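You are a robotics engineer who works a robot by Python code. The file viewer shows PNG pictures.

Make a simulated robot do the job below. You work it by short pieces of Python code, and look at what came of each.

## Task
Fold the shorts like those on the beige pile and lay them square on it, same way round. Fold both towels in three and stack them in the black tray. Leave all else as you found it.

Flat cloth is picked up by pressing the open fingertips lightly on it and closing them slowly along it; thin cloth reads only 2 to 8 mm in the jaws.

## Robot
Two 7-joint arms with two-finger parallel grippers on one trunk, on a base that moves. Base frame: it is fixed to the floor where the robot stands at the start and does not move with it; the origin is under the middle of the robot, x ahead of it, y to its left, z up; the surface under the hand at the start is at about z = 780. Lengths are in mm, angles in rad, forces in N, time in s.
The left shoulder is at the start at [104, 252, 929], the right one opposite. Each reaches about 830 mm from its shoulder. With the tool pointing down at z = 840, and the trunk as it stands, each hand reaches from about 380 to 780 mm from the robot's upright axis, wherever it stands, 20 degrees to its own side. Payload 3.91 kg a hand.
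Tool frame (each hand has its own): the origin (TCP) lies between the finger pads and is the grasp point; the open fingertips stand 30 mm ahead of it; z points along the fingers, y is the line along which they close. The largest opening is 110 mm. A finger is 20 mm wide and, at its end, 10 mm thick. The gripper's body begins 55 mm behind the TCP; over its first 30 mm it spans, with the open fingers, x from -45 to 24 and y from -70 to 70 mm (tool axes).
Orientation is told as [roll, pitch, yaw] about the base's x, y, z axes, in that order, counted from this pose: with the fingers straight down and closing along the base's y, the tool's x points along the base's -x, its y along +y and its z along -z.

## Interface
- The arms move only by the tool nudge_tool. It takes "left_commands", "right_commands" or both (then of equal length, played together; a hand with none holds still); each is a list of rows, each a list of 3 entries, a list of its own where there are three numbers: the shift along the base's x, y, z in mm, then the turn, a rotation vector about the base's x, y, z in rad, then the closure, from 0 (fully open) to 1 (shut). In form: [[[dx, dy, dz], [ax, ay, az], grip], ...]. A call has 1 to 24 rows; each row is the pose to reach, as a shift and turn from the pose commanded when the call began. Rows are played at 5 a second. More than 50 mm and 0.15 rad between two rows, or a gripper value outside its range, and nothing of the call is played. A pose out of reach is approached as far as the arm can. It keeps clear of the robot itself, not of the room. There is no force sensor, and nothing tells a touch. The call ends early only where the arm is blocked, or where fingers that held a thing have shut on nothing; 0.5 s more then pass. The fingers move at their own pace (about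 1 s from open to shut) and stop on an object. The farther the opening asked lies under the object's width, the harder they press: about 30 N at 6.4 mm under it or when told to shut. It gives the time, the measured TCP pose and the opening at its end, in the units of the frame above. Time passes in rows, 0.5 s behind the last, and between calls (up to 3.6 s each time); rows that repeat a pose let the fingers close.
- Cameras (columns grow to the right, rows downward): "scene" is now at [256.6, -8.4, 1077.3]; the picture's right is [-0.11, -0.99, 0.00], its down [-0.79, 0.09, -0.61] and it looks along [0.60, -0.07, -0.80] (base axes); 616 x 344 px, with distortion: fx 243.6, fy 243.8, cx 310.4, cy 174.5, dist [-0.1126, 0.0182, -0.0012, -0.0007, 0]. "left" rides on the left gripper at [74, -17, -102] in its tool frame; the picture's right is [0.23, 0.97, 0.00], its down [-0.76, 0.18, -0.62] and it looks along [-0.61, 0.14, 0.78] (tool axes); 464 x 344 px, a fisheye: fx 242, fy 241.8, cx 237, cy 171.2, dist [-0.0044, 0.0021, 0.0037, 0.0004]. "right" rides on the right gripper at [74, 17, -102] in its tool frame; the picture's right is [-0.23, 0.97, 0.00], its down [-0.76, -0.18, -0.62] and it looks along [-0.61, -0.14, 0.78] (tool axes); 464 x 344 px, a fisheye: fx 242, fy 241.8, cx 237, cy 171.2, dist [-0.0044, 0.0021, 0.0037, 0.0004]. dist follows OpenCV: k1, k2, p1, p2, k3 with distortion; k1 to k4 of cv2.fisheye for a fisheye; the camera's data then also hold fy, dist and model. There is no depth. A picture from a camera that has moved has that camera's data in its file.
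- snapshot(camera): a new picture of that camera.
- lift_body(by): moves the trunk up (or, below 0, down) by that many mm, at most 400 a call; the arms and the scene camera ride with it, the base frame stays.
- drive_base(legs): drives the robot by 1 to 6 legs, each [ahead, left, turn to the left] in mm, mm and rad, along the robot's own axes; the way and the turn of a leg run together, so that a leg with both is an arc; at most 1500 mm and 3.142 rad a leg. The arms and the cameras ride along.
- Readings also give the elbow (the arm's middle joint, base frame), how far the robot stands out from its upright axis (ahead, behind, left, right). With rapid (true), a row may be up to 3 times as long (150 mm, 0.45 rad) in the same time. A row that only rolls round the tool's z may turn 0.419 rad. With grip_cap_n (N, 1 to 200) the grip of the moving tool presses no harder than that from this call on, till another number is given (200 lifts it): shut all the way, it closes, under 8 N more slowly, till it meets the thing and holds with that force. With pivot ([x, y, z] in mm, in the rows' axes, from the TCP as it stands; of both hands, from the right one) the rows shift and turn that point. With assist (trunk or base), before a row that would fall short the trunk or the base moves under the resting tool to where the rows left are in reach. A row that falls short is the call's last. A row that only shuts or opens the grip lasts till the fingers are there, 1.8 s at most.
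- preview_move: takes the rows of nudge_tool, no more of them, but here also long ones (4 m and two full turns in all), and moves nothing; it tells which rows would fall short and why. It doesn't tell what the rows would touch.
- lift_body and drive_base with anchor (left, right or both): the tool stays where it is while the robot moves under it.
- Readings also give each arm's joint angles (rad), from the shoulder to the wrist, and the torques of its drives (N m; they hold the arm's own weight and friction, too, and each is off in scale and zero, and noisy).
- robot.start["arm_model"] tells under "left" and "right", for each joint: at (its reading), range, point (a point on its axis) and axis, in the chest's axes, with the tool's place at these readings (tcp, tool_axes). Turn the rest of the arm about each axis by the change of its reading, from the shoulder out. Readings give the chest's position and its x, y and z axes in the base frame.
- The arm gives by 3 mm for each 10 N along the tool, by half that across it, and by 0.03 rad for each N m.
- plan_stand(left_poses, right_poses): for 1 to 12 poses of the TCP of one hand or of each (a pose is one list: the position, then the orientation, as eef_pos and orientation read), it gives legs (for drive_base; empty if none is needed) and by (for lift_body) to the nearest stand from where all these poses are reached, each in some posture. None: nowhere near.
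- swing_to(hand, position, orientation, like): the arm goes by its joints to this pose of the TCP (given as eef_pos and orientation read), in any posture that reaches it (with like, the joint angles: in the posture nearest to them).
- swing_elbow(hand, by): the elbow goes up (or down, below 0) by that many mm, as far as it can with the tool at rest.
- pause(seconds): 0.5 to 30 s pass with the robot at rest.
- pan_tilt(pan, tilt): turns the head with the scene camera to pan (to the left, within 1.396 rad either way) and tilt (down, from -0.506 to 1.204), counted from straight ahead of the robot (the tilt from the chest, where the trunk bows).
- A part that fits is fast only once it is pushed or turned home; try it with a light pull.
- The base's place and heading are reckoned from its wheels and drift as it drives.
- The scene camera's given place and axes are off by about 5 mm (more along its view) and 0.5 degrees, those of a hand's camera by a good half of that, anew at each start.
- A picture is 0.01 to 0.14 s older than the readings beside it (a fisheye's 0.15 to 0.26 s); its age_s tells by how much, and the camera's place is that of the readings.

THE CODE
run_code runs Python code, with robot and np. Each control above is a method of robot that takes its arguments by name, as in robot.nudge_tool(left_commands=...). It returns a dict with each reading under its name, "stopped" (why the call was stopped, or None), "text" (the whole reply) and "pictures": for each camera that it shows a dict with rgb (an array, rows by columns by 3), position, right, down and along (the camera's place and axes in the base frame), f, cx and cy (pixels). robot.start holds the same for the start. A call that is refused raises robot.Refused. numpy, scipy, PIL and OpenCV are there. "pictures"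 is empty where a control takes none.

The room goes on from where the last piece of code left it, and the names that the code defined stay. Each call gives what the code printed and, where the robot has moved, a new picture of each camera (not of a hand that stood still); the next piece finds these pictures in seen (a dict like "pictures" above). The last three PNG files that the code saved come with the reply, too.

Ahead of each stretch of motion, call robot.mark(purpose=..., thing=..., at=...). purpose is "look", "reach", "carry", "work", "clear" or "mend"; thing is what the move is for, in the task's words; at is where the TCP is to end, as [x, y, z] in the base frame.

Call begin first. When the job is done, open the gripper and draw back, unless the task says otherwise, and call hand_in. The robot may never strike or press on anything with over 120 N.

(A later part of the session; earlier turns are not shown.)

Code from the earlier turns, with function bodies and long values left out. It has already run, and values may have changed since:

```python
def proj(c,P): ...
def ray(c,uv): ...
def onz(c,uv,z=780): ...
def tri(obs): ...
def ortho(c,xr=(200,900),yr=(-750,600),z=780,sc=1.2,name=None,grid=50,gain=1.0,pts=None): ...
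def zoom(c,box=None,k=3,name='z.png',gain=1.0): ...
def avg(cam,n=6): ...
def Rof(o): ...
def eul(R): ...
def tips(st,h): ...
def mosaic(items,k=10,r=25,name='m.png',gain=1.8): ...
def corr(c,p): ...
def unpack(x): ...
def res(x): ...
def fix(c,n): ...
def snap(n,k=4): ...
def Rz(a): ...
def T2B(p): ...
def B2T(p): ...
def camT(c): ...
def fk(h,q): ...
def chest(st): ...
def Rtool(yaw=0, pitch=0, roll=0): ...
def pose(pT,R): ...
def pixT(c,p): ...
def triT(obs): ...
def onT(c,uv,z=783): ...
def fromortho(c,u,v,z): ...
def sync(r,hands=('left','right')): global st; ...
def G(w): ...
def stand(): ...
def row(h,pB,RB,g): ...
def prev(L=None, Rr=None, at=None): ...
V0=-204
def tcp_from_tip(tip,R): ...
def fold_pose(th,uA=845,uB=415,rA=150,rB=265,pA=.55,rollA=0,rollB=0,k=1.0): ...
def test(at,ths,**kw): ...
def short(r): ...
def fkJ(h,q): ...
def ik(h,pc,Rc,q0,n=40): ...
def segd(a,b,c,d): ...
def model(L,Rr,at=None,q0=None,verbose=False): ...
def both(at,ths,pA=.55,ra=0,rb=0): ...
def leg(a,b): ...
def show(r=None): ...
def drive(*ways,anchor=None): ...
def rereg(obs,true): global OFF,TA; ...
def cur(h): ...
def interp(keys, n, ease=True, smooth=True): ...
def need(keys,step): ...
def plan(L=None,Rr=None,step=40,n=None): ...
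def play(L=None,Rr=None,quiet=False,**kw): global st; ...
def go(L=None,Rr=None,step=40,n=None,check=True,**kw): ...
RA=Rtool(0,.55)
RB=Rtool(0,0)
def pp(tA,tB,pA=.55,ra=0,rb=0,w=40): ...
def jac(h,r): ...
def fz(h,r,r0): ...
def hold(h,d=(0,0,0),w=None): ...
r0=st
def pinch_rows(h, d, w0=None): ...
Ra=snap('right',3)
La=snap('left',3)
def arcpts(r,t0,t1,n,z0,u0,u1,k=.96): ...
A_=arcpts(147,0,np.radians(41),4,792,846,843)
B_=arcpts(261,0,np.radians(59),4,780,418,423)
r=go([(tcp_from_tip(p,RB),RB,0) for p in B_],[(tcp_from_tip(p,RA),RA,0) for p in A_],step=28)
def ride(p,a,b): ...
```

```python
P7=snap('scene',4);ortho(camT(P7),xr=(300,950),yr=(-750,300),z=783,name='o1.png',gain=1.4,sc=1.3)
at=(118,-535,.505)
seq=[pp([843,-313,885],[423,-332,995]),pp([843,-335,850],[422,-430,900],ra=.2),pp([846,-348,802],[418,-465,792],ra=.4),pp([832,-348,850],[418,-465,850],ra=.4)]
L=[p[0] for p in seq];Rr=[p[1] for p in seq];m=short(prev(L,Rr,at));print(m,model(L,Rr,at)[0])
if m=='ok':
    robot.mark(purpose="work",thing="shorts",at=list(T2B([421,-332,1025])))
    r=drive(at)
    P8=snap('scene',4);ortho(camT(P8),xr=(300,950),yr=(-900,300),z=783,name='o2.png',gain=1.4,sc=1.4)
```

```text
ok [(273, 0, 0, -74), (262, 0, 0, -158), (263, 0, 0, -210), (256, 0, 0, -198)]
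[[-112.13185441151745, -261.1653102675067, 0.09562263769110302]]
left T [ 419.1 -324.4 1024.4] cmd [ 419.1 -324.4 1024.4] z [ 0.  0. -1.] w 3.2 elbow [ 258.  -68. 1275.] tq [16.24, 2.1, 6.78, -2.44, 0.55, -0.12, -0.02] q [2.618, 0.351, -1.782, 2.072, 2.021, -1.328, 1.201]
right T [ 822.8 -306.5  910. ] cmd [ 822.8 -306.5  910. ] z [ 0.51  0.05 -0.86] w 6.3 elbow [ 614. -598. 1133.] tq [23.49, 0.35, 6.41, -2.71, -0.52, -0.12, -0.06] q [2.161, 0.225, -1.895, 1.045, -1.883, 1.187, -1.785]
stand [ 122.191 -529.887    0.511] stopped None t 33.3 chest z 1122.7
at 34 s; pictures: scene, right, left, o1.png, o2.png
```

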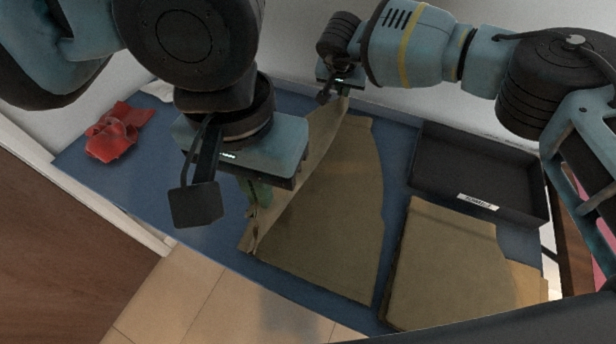

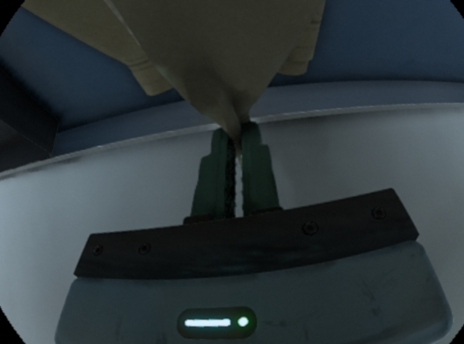

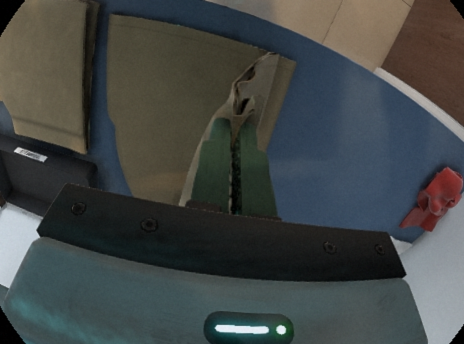

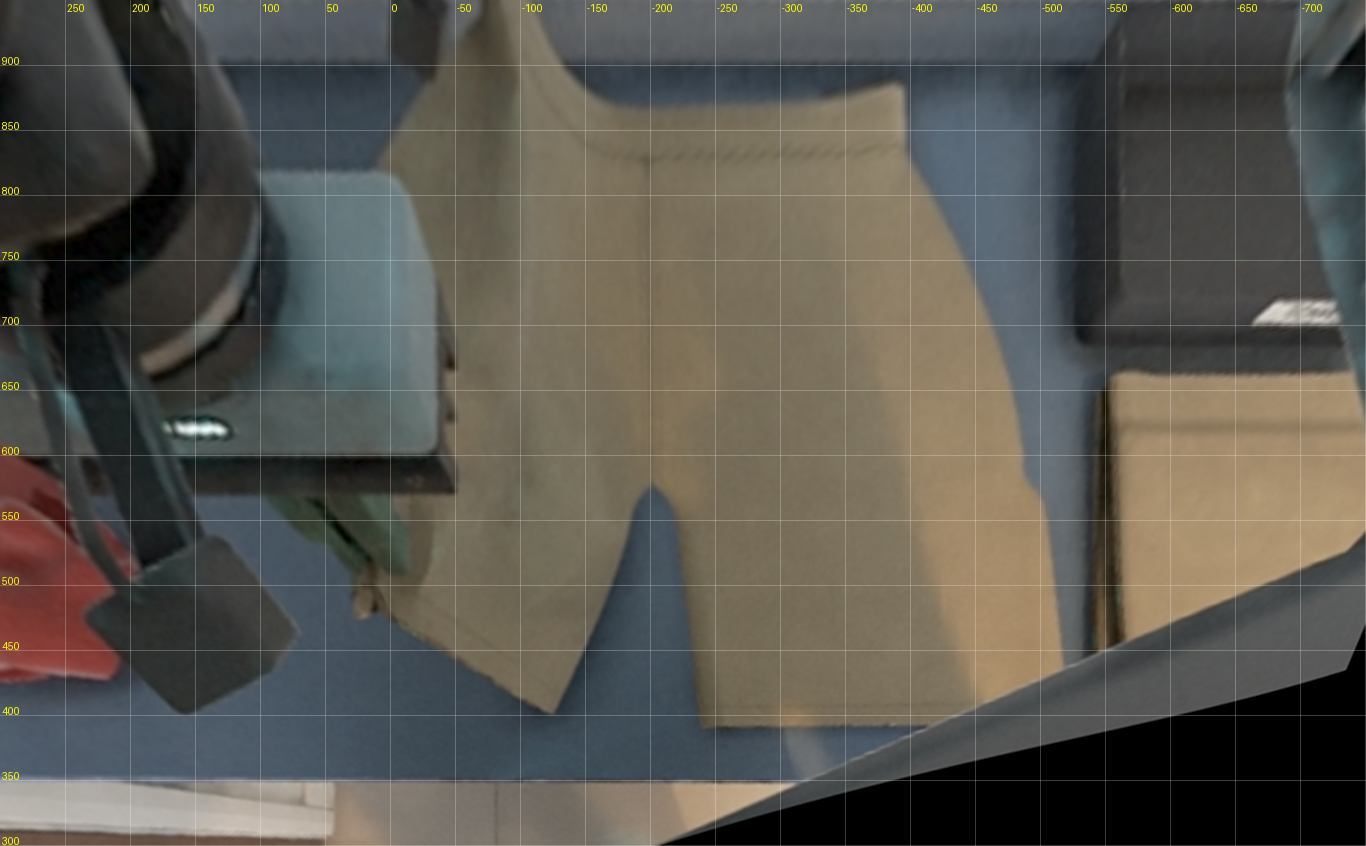

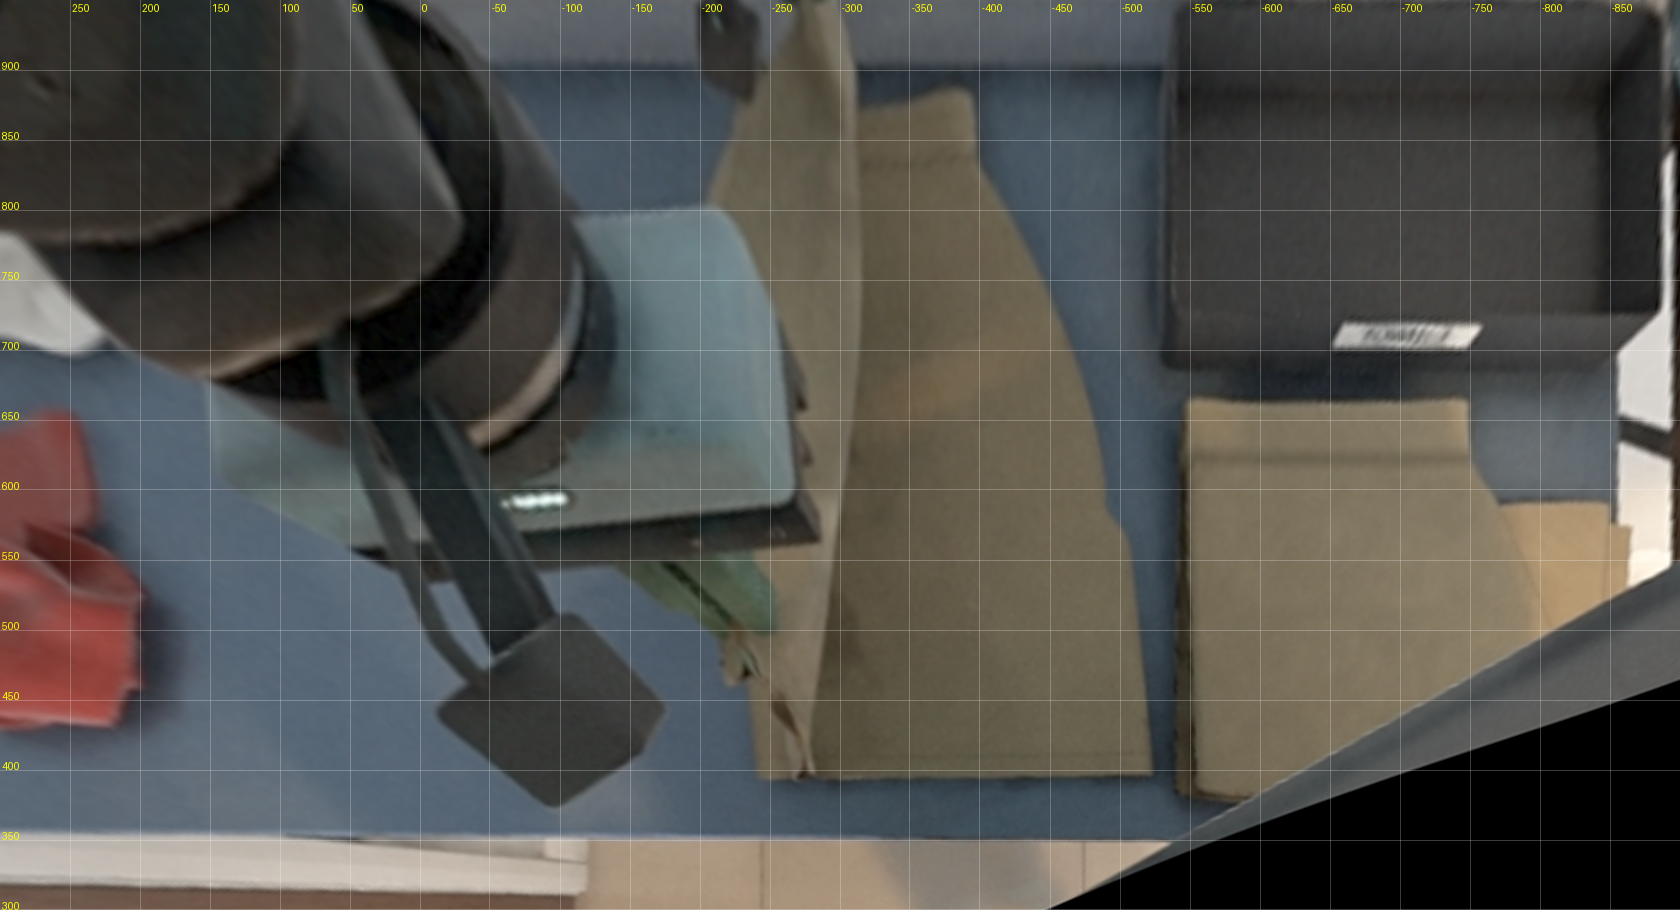

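```python
robot.mark(purpose="work",thing="shorts",at=list(T2B([423,-258,1040])))
r=go([(tcp_from_tip([422,-290,1012],RB),RB,0),(tcp_from_tip([424,-258,1012],RB),RB,0)],[(tcp_from_tip([842,-268,912],RA),RA,0)],step=20)
P9=snap('scene',4);L9=snap('left',4)
ortho(camT(P9),xr=(300,950),yr=(-700,0),z=785,name='o1.png',gain=1.4,sc=1.6)
ortho(camT(L9),xr=(300,700),yr=(-600,0),z=785,name='o2.png',gain=1.4,sc=2);
```

```text
left T [ 423.6 -257.8 1041.5] cmd [ 424. -258. 1042.] z [ 0. -0. -1.] w 3.2 elbow [ 219.  -29. 1260.] tq [16.77, 0.84, 6.93, -2.2, 0.3, -0.17, -0.07] q [2.597, 0.522, -1.772, 2.042, 2.007, -1.438, 0.932]
right T [ 825.8 -268.2  938. ] cmd [ 826.3 -268.   937.6] z [ 0.52  0.   -0.85] w 6.3 elbow [ 585. -540. 1132.] tq [23.77, 0.99, 4.98, -2.38, -0.49, -0.13, -0.04] q [2.154, 0.031, -1.861, 0.73, -1.827, 1.26, -1.843]
stand [ 122.155 -530.084    0.511] stopped None t 35.4 chest z 1122.7
at 36 s; pictures: scene, right, left, o1.png, o2.png
```

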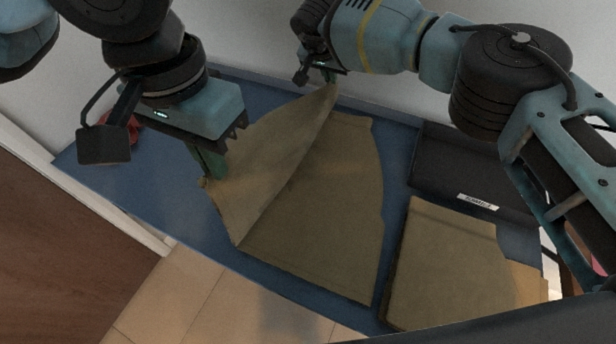

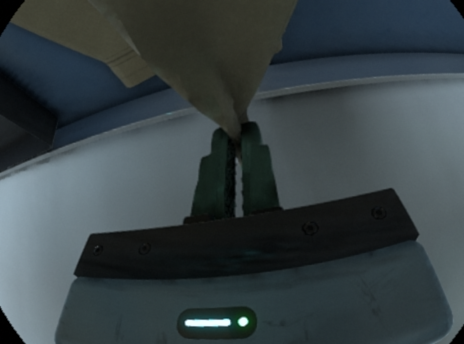

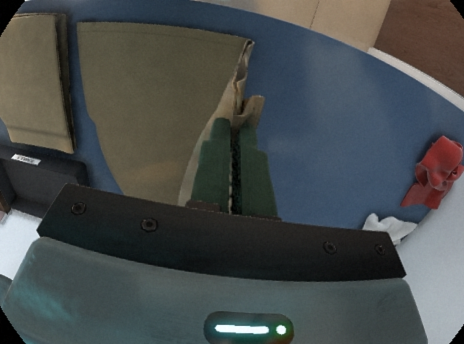

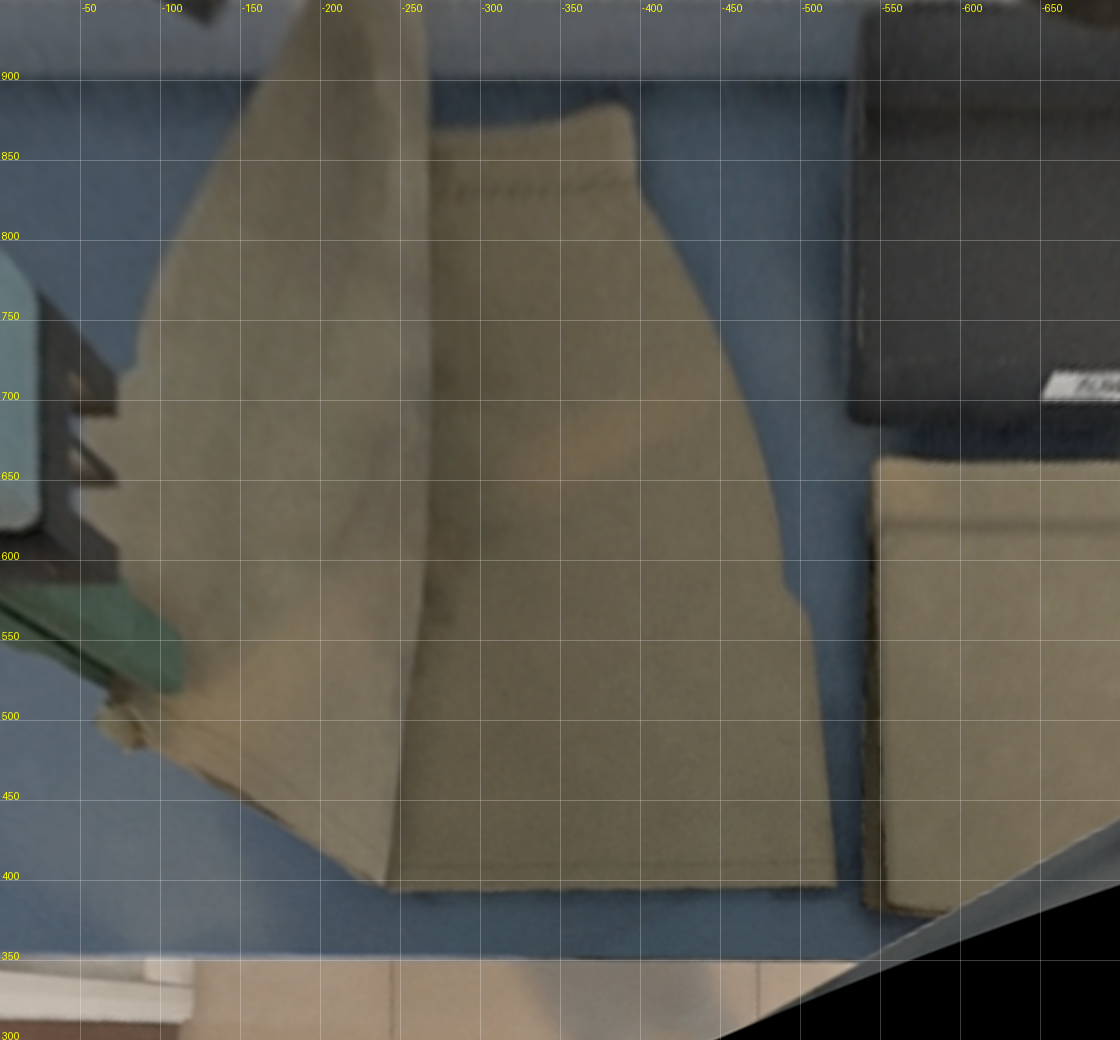

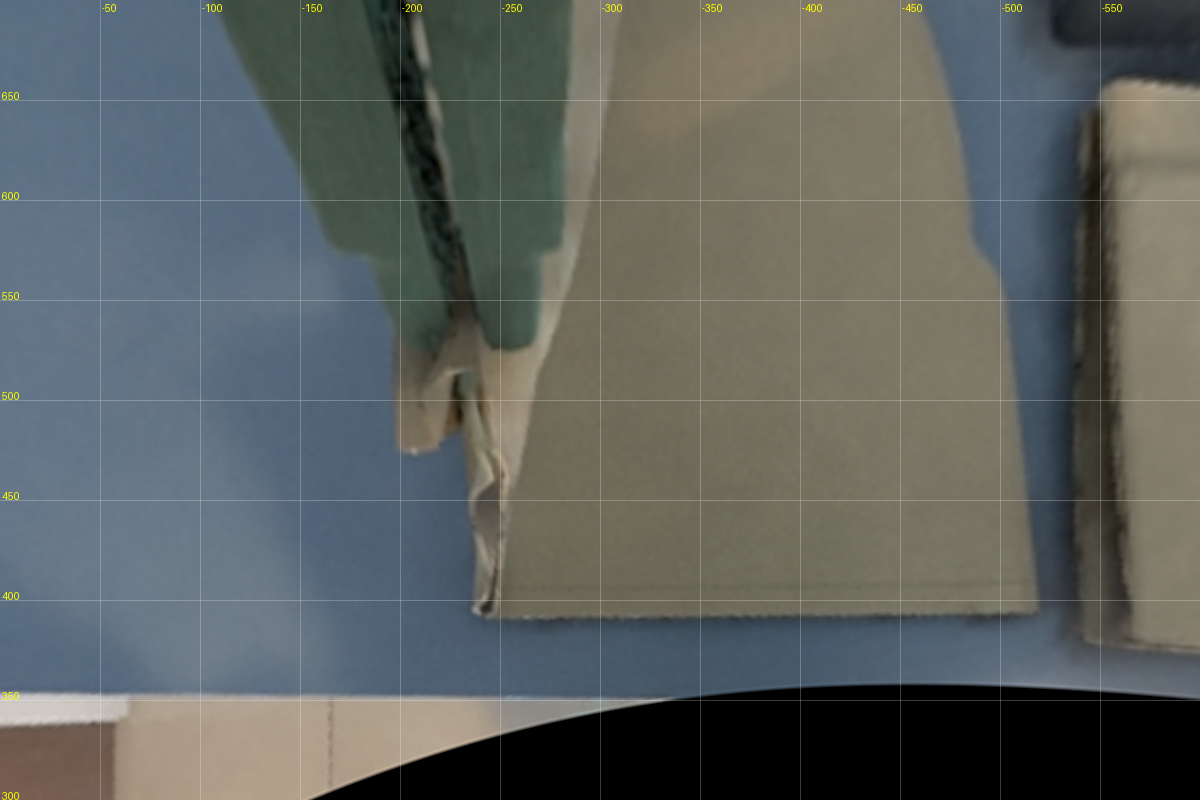

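```python
Bp=[(424,-270,990),(424,-320,968),(424,-375,928),(424,-420,872),(424,-447,822),(424,-456,794)]
Ap=[(842,-272,902),(843,-286,890),(844,-303,870),(846,-320,846),(847,-332,822),(848,-337,808)]
fr=[.05,.25,.5,.75,.92,1]
Lk=[(tcp_from_tip(p,Rtool(0,0,.35*f)),Rtool(0,0,.35*f),0) for p,f in zip(Bp,fr)]
Rk=[(tcp_from_tip(p,Rtool(0,.55,.45*f)),Rtool(0,.55,.45*f),0) for p,f in zip(Ap,fr)]
l,r_=plan(Lk,Rk,step=28);o=model(l,r_)[0];print(len(l),o)
robot.mark(purpose="work",thing="shorts",at=list(T2B(Lk[-1][0])))
if min(x[0] for x in o)>170:
    r=go(Lk,Rk,step=28)
    P9=snap('scene',4);ortho(camT(P9),xr=(300,950),yr=(-700,0),z=787,name='o1.png',gain=1.4,sc=1.6)
```

```text
15 [(274, 0, 0, -31), (275, 0, 0, -37), (274, 0, 1, -50), (272, 0, 0, -68), (270, 0, 0, -89), (268, 0, 0, -111), (266, 0, 0, -136), (252, 0, 0, -160), (236, 0, 0, -185), (223, 0, 0, -208), (213, 0, 0, -228), (207, 0, 0, -247), (203, 0, 0, -262), (204, 1, 0, -263), (205, 2, 0, -262)]
left T [ 424.1 -466.6  822.7] cmd [ 424.  -466.3  822.2] z [-0.    0.34 -0.94] w 3.4 elbow [ 385. -234. 1075.] tq [14.01, -0.49, 6.9, 1.61, 0.6, -0.23, -0.09] q [1.977, -0.284, -1.848, 1.738, 1.426, -1.689, 1.541]
right T [ 831.5 -348.4  832.2] cmd [ 832.3 -348.1  831. ] z [ 0.52  0.37 -0.77] w 6.1 elbow [ 635. -692. 1082.] tq [21.76, 0.32, 7.51, -1.58, -0.37, -0.36, -0.07] q [1.998, 0.513, -1.874, 1.321, -2.185, 0.773, -1.33]
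stand [ 122.155 -530.084    0.511] stopped None t 40.4 chest z 1122.8
at 40 s; pictures: scene, right, left, o1.png
```

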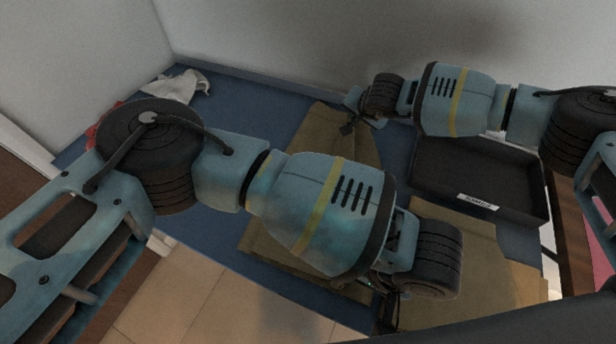

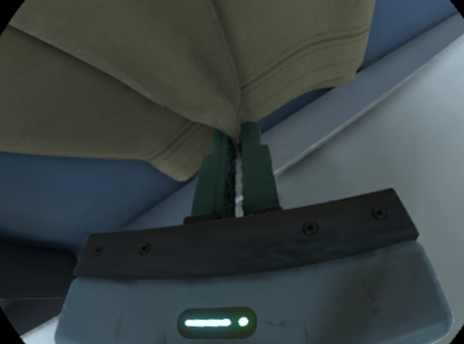

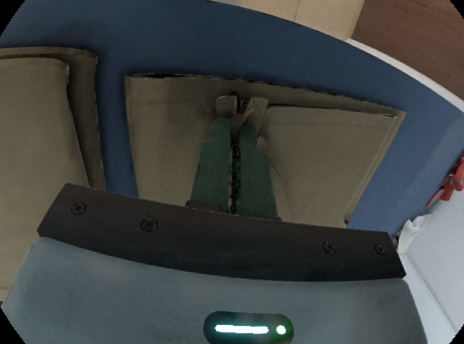

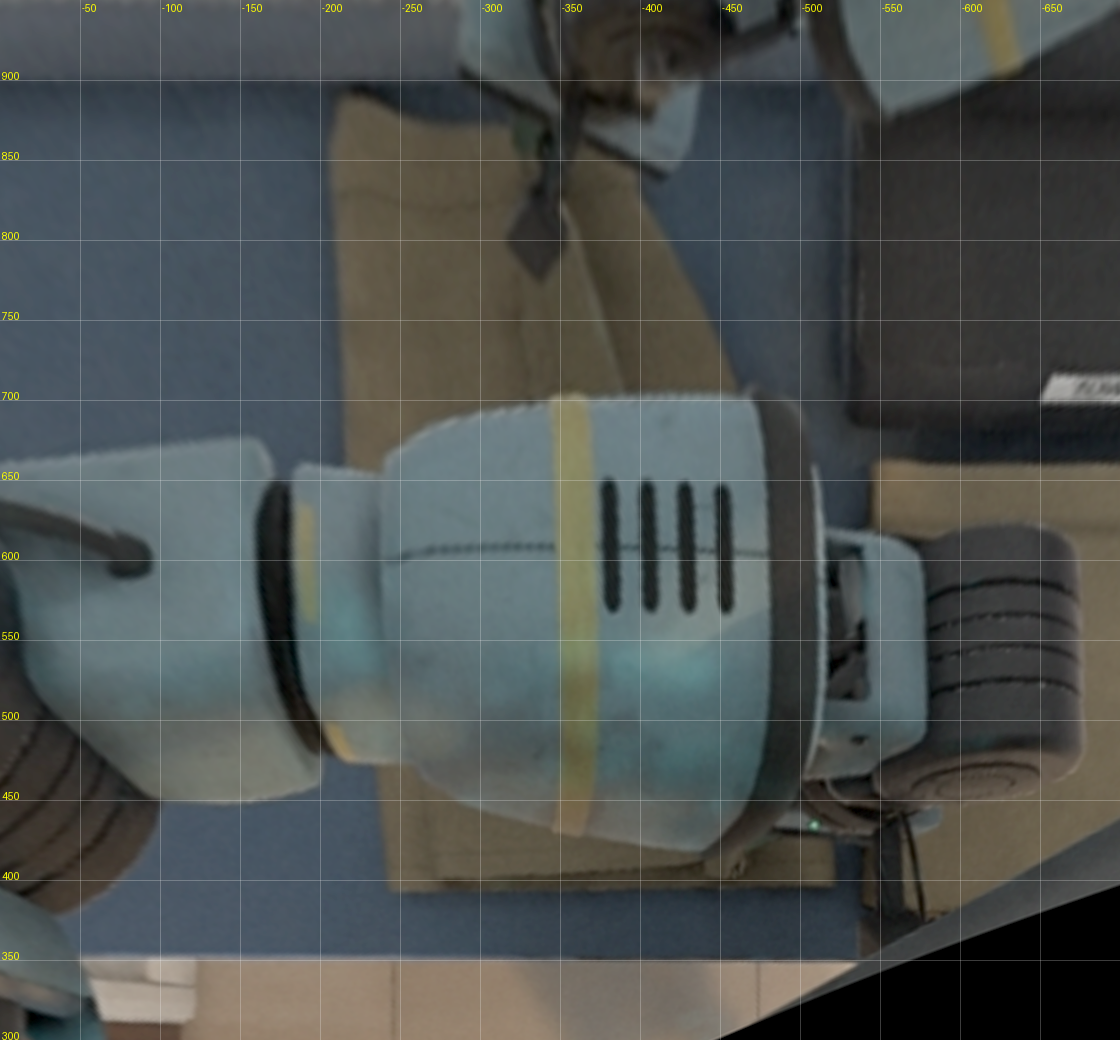

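```python
Ra=snap('right',4);La=snap('left',4)
zoom(Ra,(0,0,464,230),k=4,name='z1.png',gain=1.6);zoom(La,(60,30,464,240),k=4,name='z2.png',gain=1.7)
ortho(camT(La),xr=(340,600),yr=(-600,-180),z=787,name='o2.png',gain=1.7,sc=3,grid=20);
```

```text
at 40 s; pictures: z1.png, z2.png, o2.png
```

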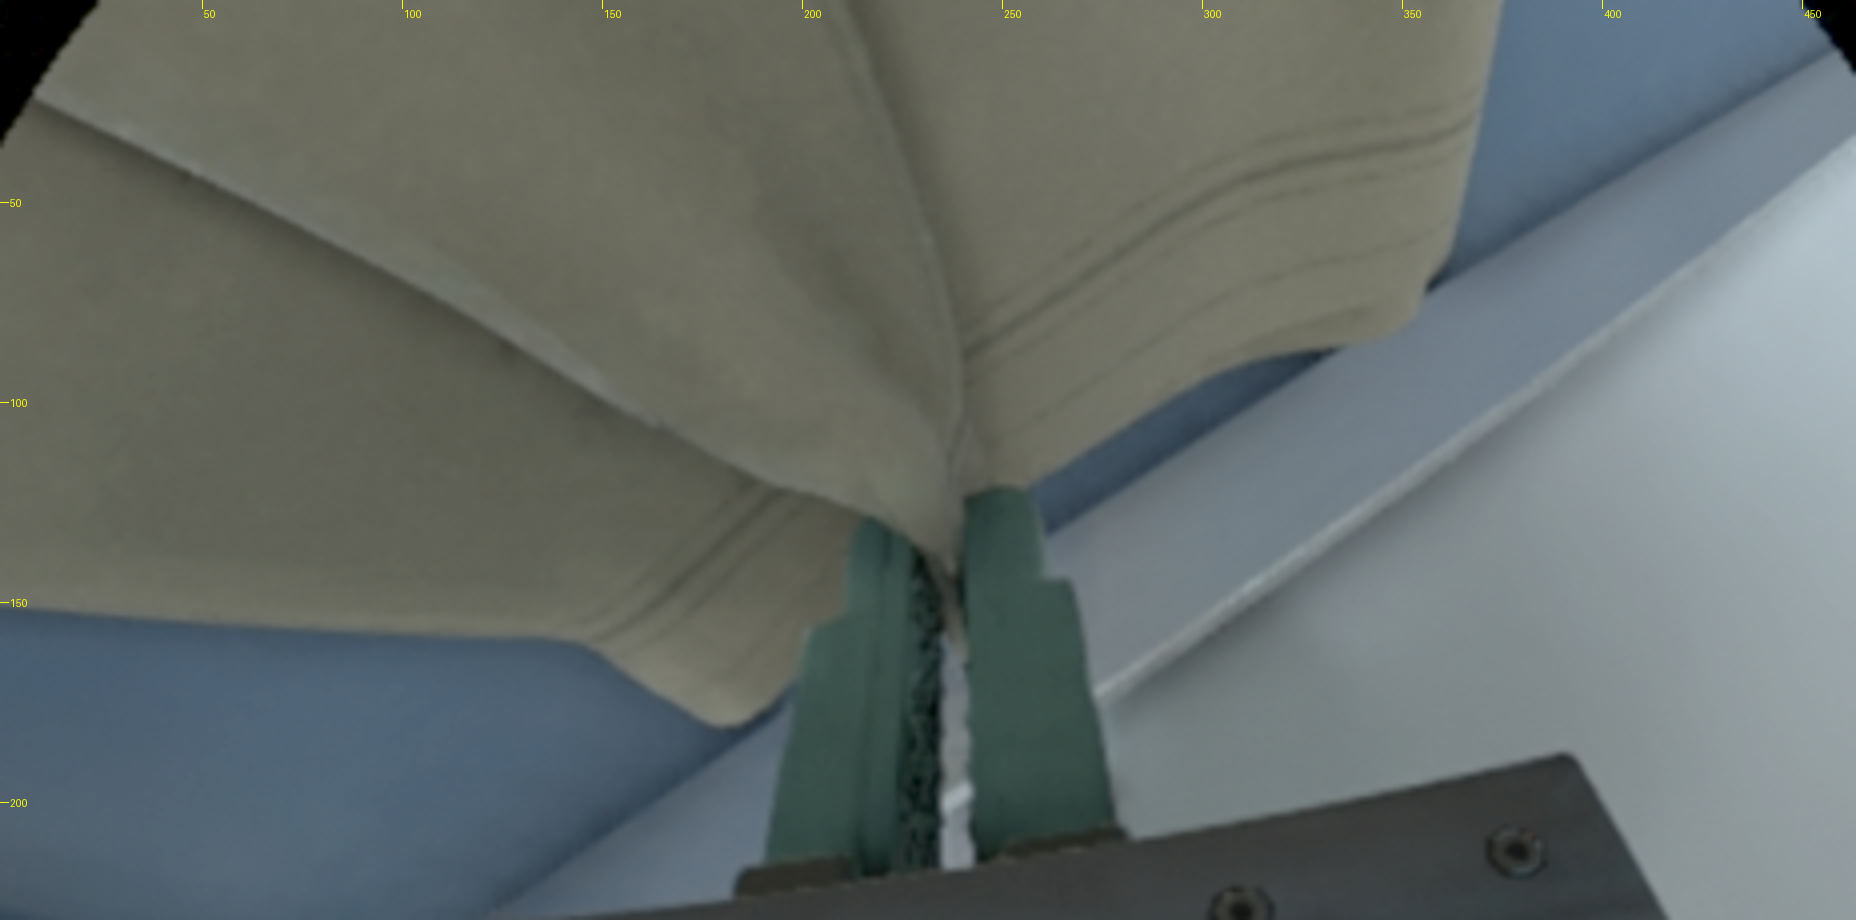

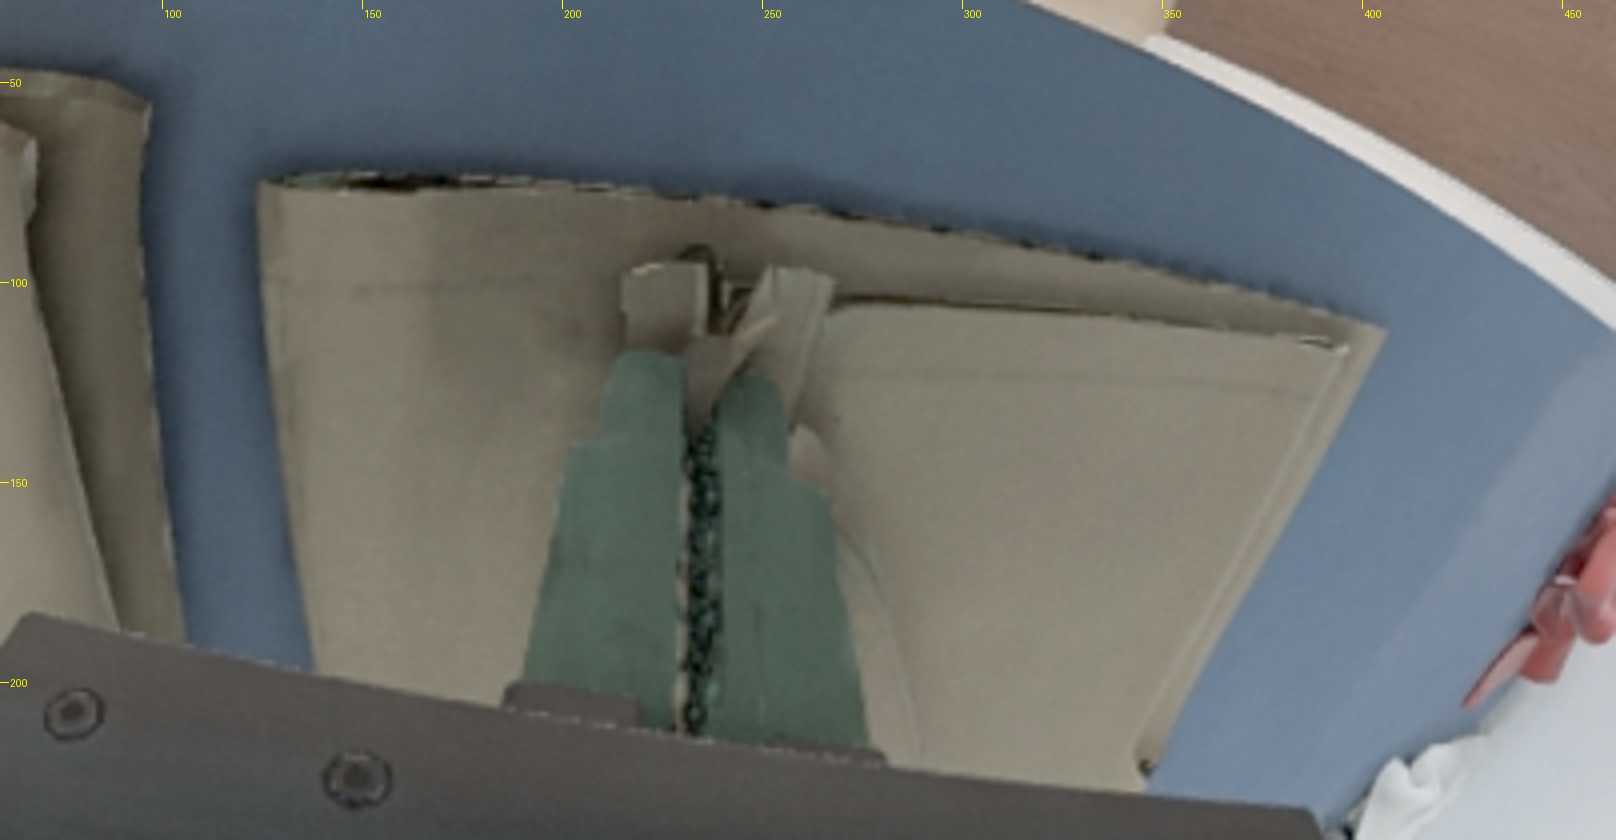

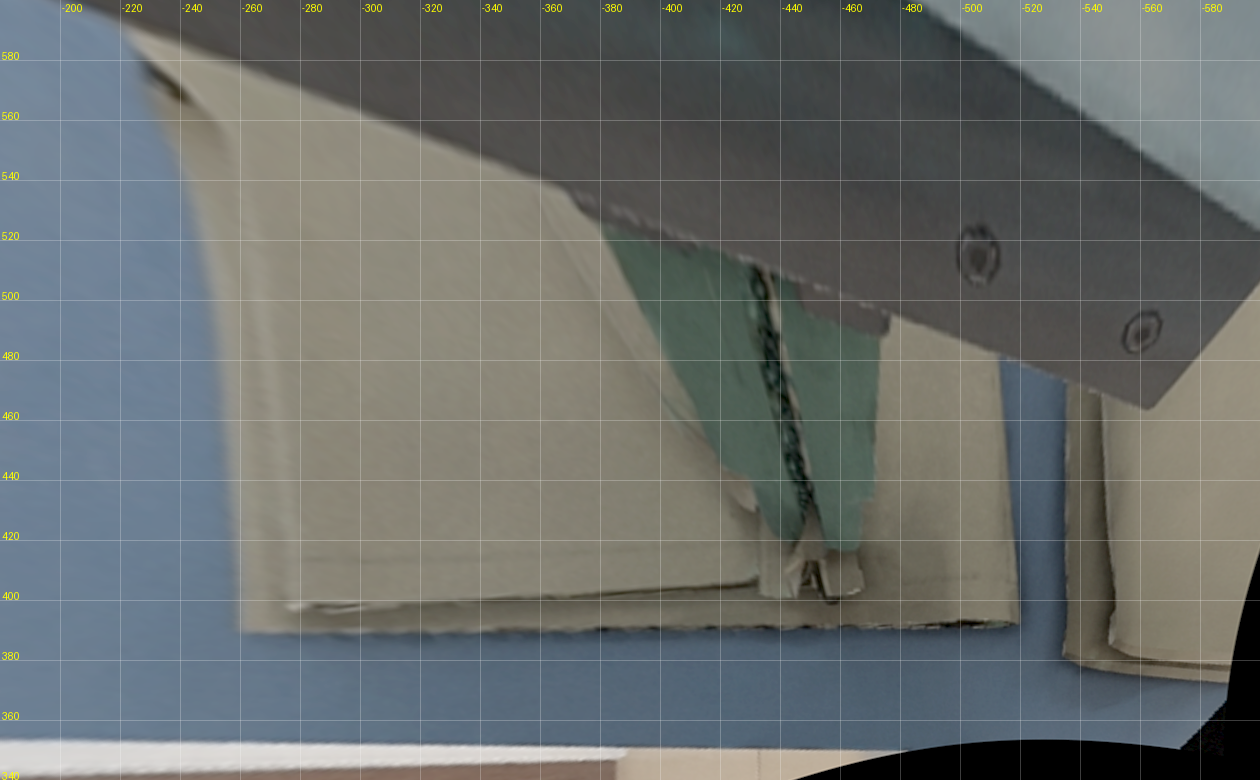

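```python
robot.mark(purpose="work",thing="shorts",at=list(T2B(cur('left')[0]+[-9,-40,0])))
Lr=[hold('left',(-5,2,0)),hold('left',(-9,4,-2)),hold('left',(-9,0,-3),16),hold('left',(-9,-7,-4),24),hold('left',(-9,-18,-5),24),hold('left',(-9,-30,-5),24),hold('left',(-9,-42,-4),24)]
Rr=[hold('right',(4,0,0)),hold('right',(8,0,0)),hold('right',(8,-4,-1),18),hold('right',(8,-12,-2),26),hold('right',(8,-24,-3),26),hold('right',(8,-38,-3),26),hold('right',(8,-52,-3),26)]
print(short(prev(Lr,Rr)))
r=play(Lr,Rr)
```

```text
l:row 7 (row 7: the arm would meet the robot's body
!! clock: 43.0
left_eef_pos: [500.7, -414.4, 817.2]
left_orientation: [0.345, 0.0, 0.18]
left_gripper_width: 24.5
left_joint angles: [1.684, -0.316, -1.695, 1.688, 1.18, -1.962, 1.503]
left_joint torques: [13.48, -3.78, 7.45, 2.83, 0.11, -0.3, -0.01]
left_elbow: [411.1, -185.9, 993.0]
left hand out of reach, approached as far as the arm can: row 7 (row 7: the arm would meet the robot's body; short by 11.0 mm and 0.0 rad)
right_eef_pos: [901.8, -242.1, 828.2]
right_orientation: [0.514, -0.496, -0.073]
right_gripper_width: 26.2
right_joint angles: [2.0, 0.654, -1.883, 1.435, -2.227, 0.742, -1.335]
right_joint torques: [20.24, 0.24, 7.7, -0.94, -0.14, -0.24, -0.06]
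right_elbow: [761.1, -613.0, 1083.1]
left joints allow a turn about the tool's z of: [0.0, -1.396]
right joints allow a turn about the tool's z of: [5.236, -2.094]
trunk travel left (down, up): [-377.0, 137.0]
robot x, y, heading: [218.9, -499.0, 0.692]
stands out: [730.0, 300.0, 320.0, 510.0]
chest position: [256.7, -470.5, 1122.3]
chest axes: [[0.6744, 0.5595, -0.4818], [-0.6385, 0.7696, -0.0001], [0.3707, 0.3077, 0.8763]]
head pan, tilt: [-0.098, 0.951]
left T [ 414.6 -497.5  817.2] cmd [ 414.6 -497.5  817.2] z [ 0.    0.34 -0.94] w 24.5 elbow [ 367. -257.  993.] tq [13.48, -3.78, 7.45, 2.83, 0.11, -0.3, -0.01] q [1.684, -0.316, -1.695, 1.688, 1.18, -1.962, 1.503]
right T [ 840.1 -400.   828.2] cmd [ 840.1 -400.   828.2] z [ 0.52  0.37 -0.77] w 26.2 elbow [ 635. -740. 1083.] tq [20.24, 0.24, 7.7, -0.94, -0.14, -0.24, -0.06] q [2.0, 0.654, -1.883, 1.435, -2.227, 0.742, -1.335]
stand [ 122.155 -530.084    0.511] stopped None t 43.0 chest z 1122.3
at 43 s; pictures: scene, right, left
```

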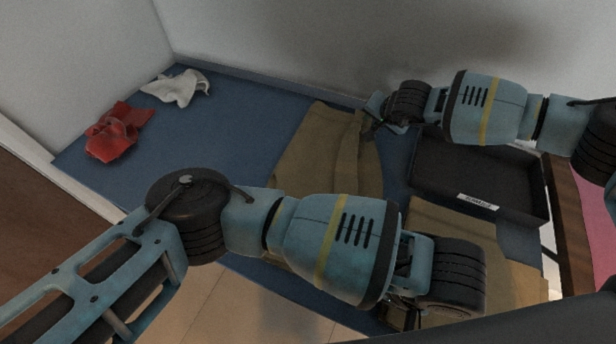

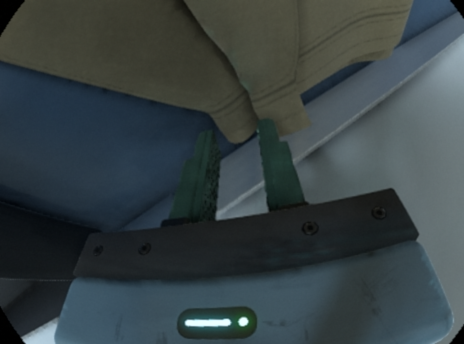

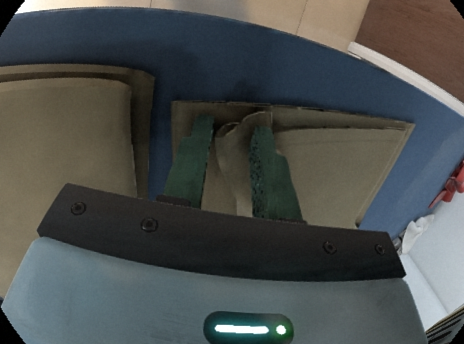

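```python
Ra=snap('right',4);La=snap('left',4);P9=snap('scene',6)
zoom(Ra,(100,0,400,200),k=5,name='z1.png',gain=1.7);zoom(La,(130,70,430,240),k=5,name='z2.png',gain=1.9)
ortho(camT(P9),xr=(500,950),yr=(-600,-150),z=788,name='o1.png',gain=1.6,sc=2.4);
```

```text
at 43 s; pictures: z1.png, z2.png, o1.png
```

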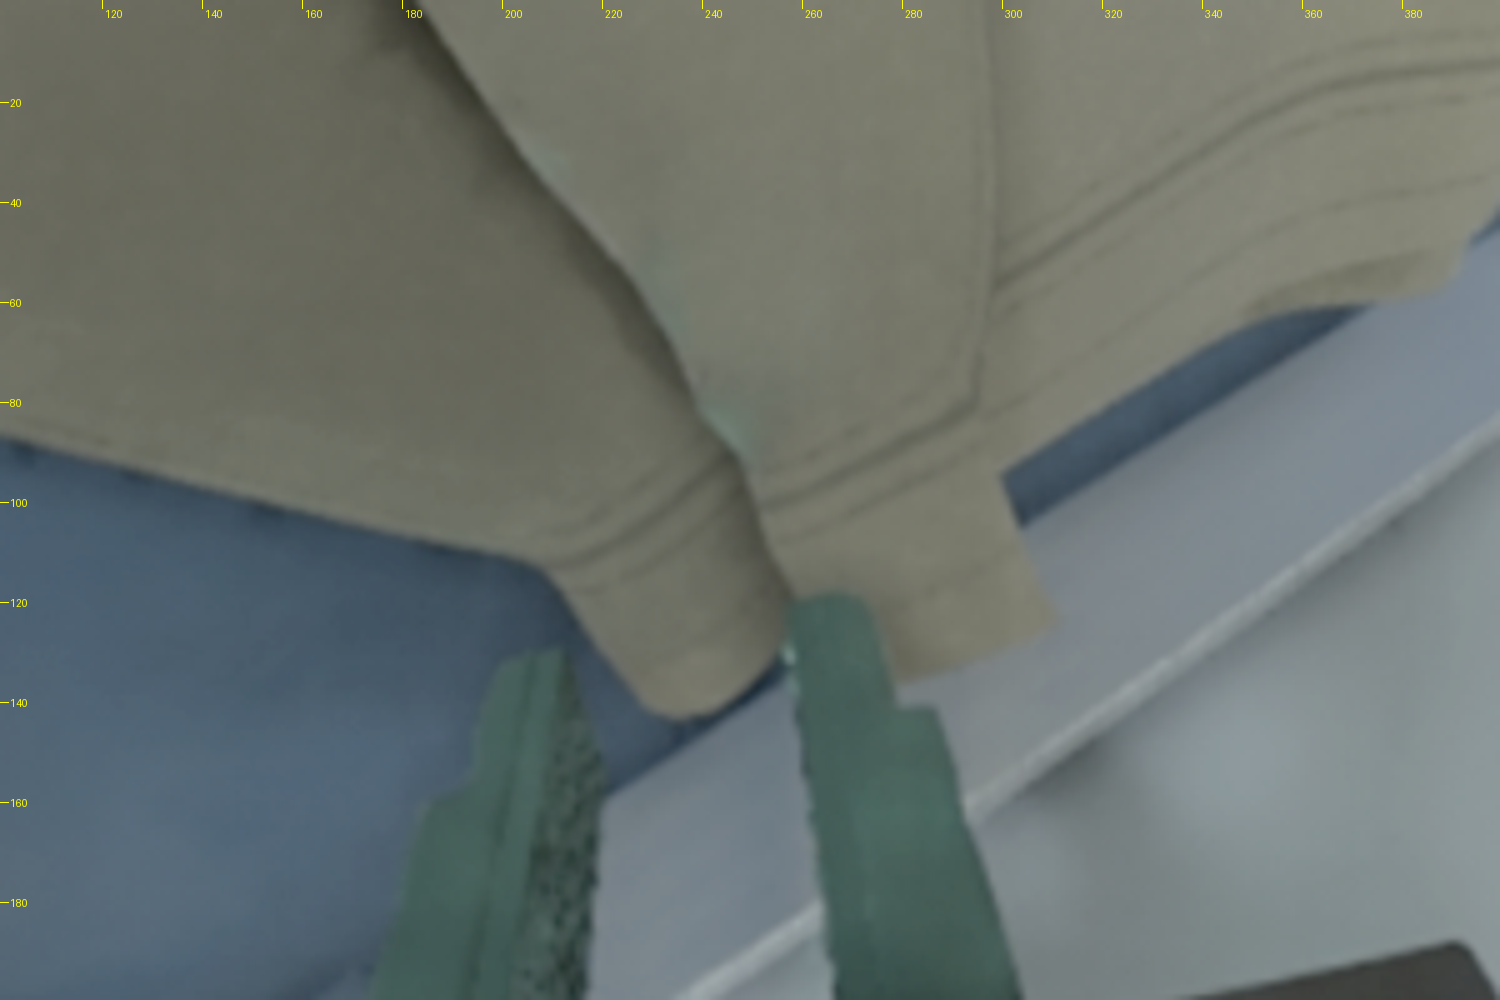

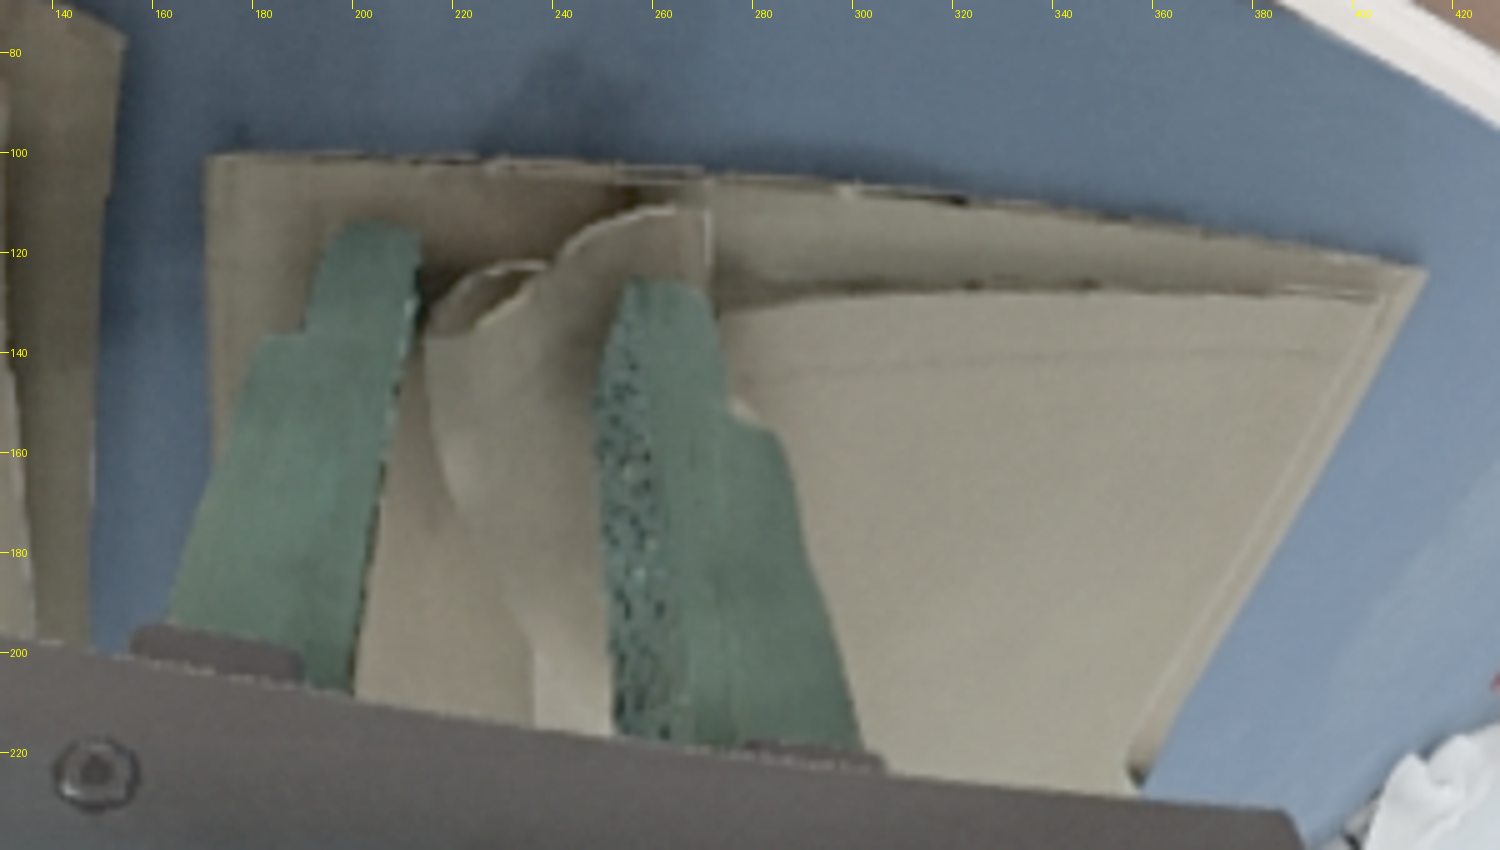

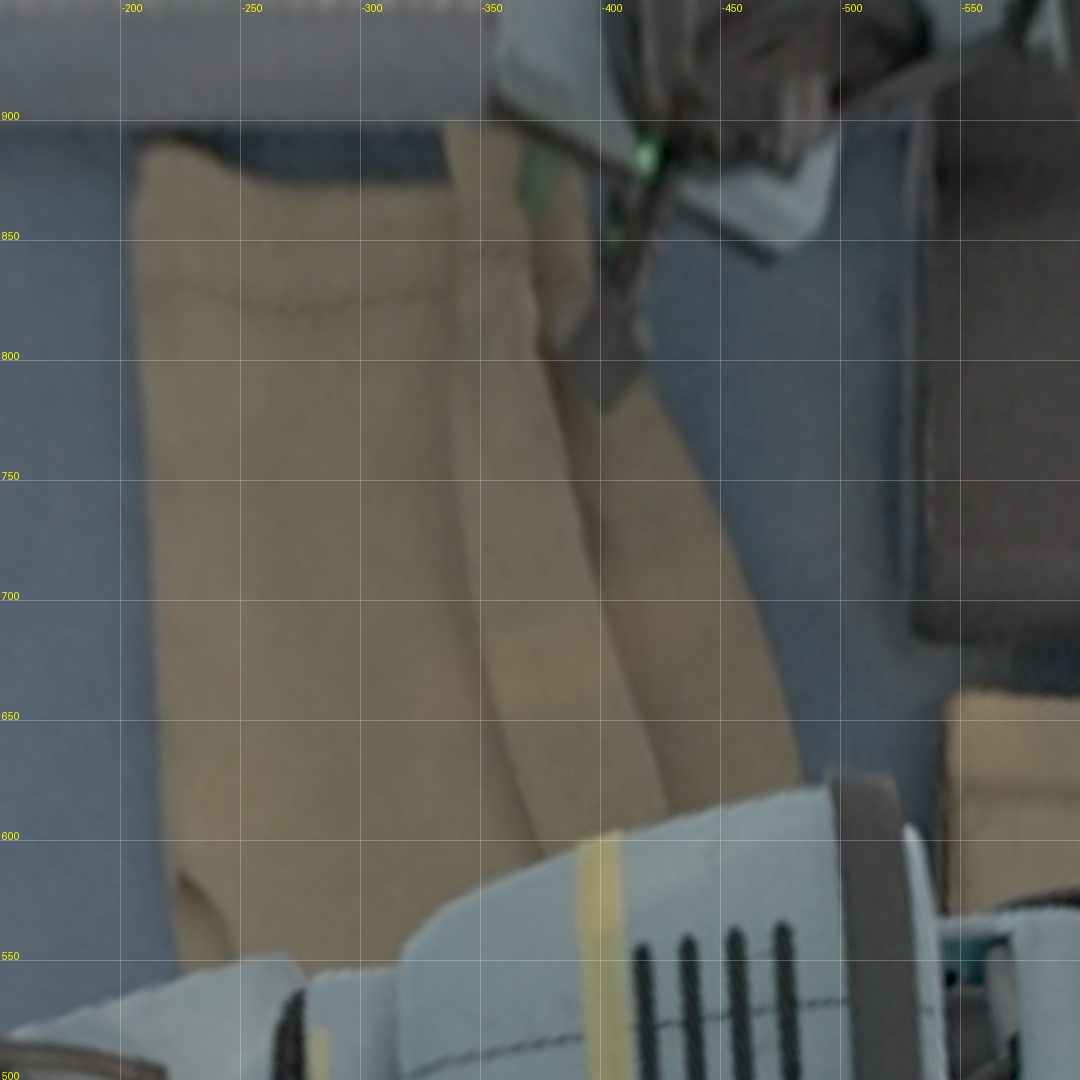

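```python
robot.mark(purpose="clear",thing="shorts",at=list(T2B([430,-470,900])))
Lk=[(np.array([415,-503,825]),Rtool(0,0,.2),24),(np.array([416,-506,850]),Rtool(0,0,.05),24),(np.array([430,-470,905]),Rtool(0,0,0),30)]
Rk=[(np.array([838,-425,832]),Rtool(0,.55,.4),26),(np.array([830,-450,860]),Rtool(0,.5,.25),26),(np.array([790,-460,915]),Rtool(0,.4,0),30)]
l,r_=plan(Lk,Rk,step=25);print(model(l,r_)[0])
r=go(Lk,Rk,step=25)
```

```text
[(204, 0, 0, -251), (211, 0, 1, -243), (219, 0, 0, -233), (227, 0, 0, -222), (231, 1, 0, -214), (239, 1, 0, -205), (252, 0, 0, -193), (263, 0, 0, -183)]
left T [ 429.6 -470.1  905.6] cmd [ 430. -470.  905.] z [-0.  0. -1.] w 30.4 elbow [ 366. -173. 1051.] tq [16.4, -0.86, 7.62, 1.19, 0.2, -0.12, -0.08] q [1.876, -0.084, -1.484, 1.906, 1.417, -1.737, 1.459]
right T [ 789.4 -459.8  915.7] cmd [ 790. -460.  915.] z [ 0.39 -0.   -0.92] w 29.2 elbow [ 632. -748. 1162.] tq [19.64, -1.4, 8.03, -1.89, -0.16, 0.12, -0.06] q [2.292, 0.674, -1.957, 1.604, -1.817, 1.272, -1.632]
stand [ 122.155 -530.084    0.511] stopped None t 45.1 chest z 1122.5
at 45 s; pictures: scene, right, left
```

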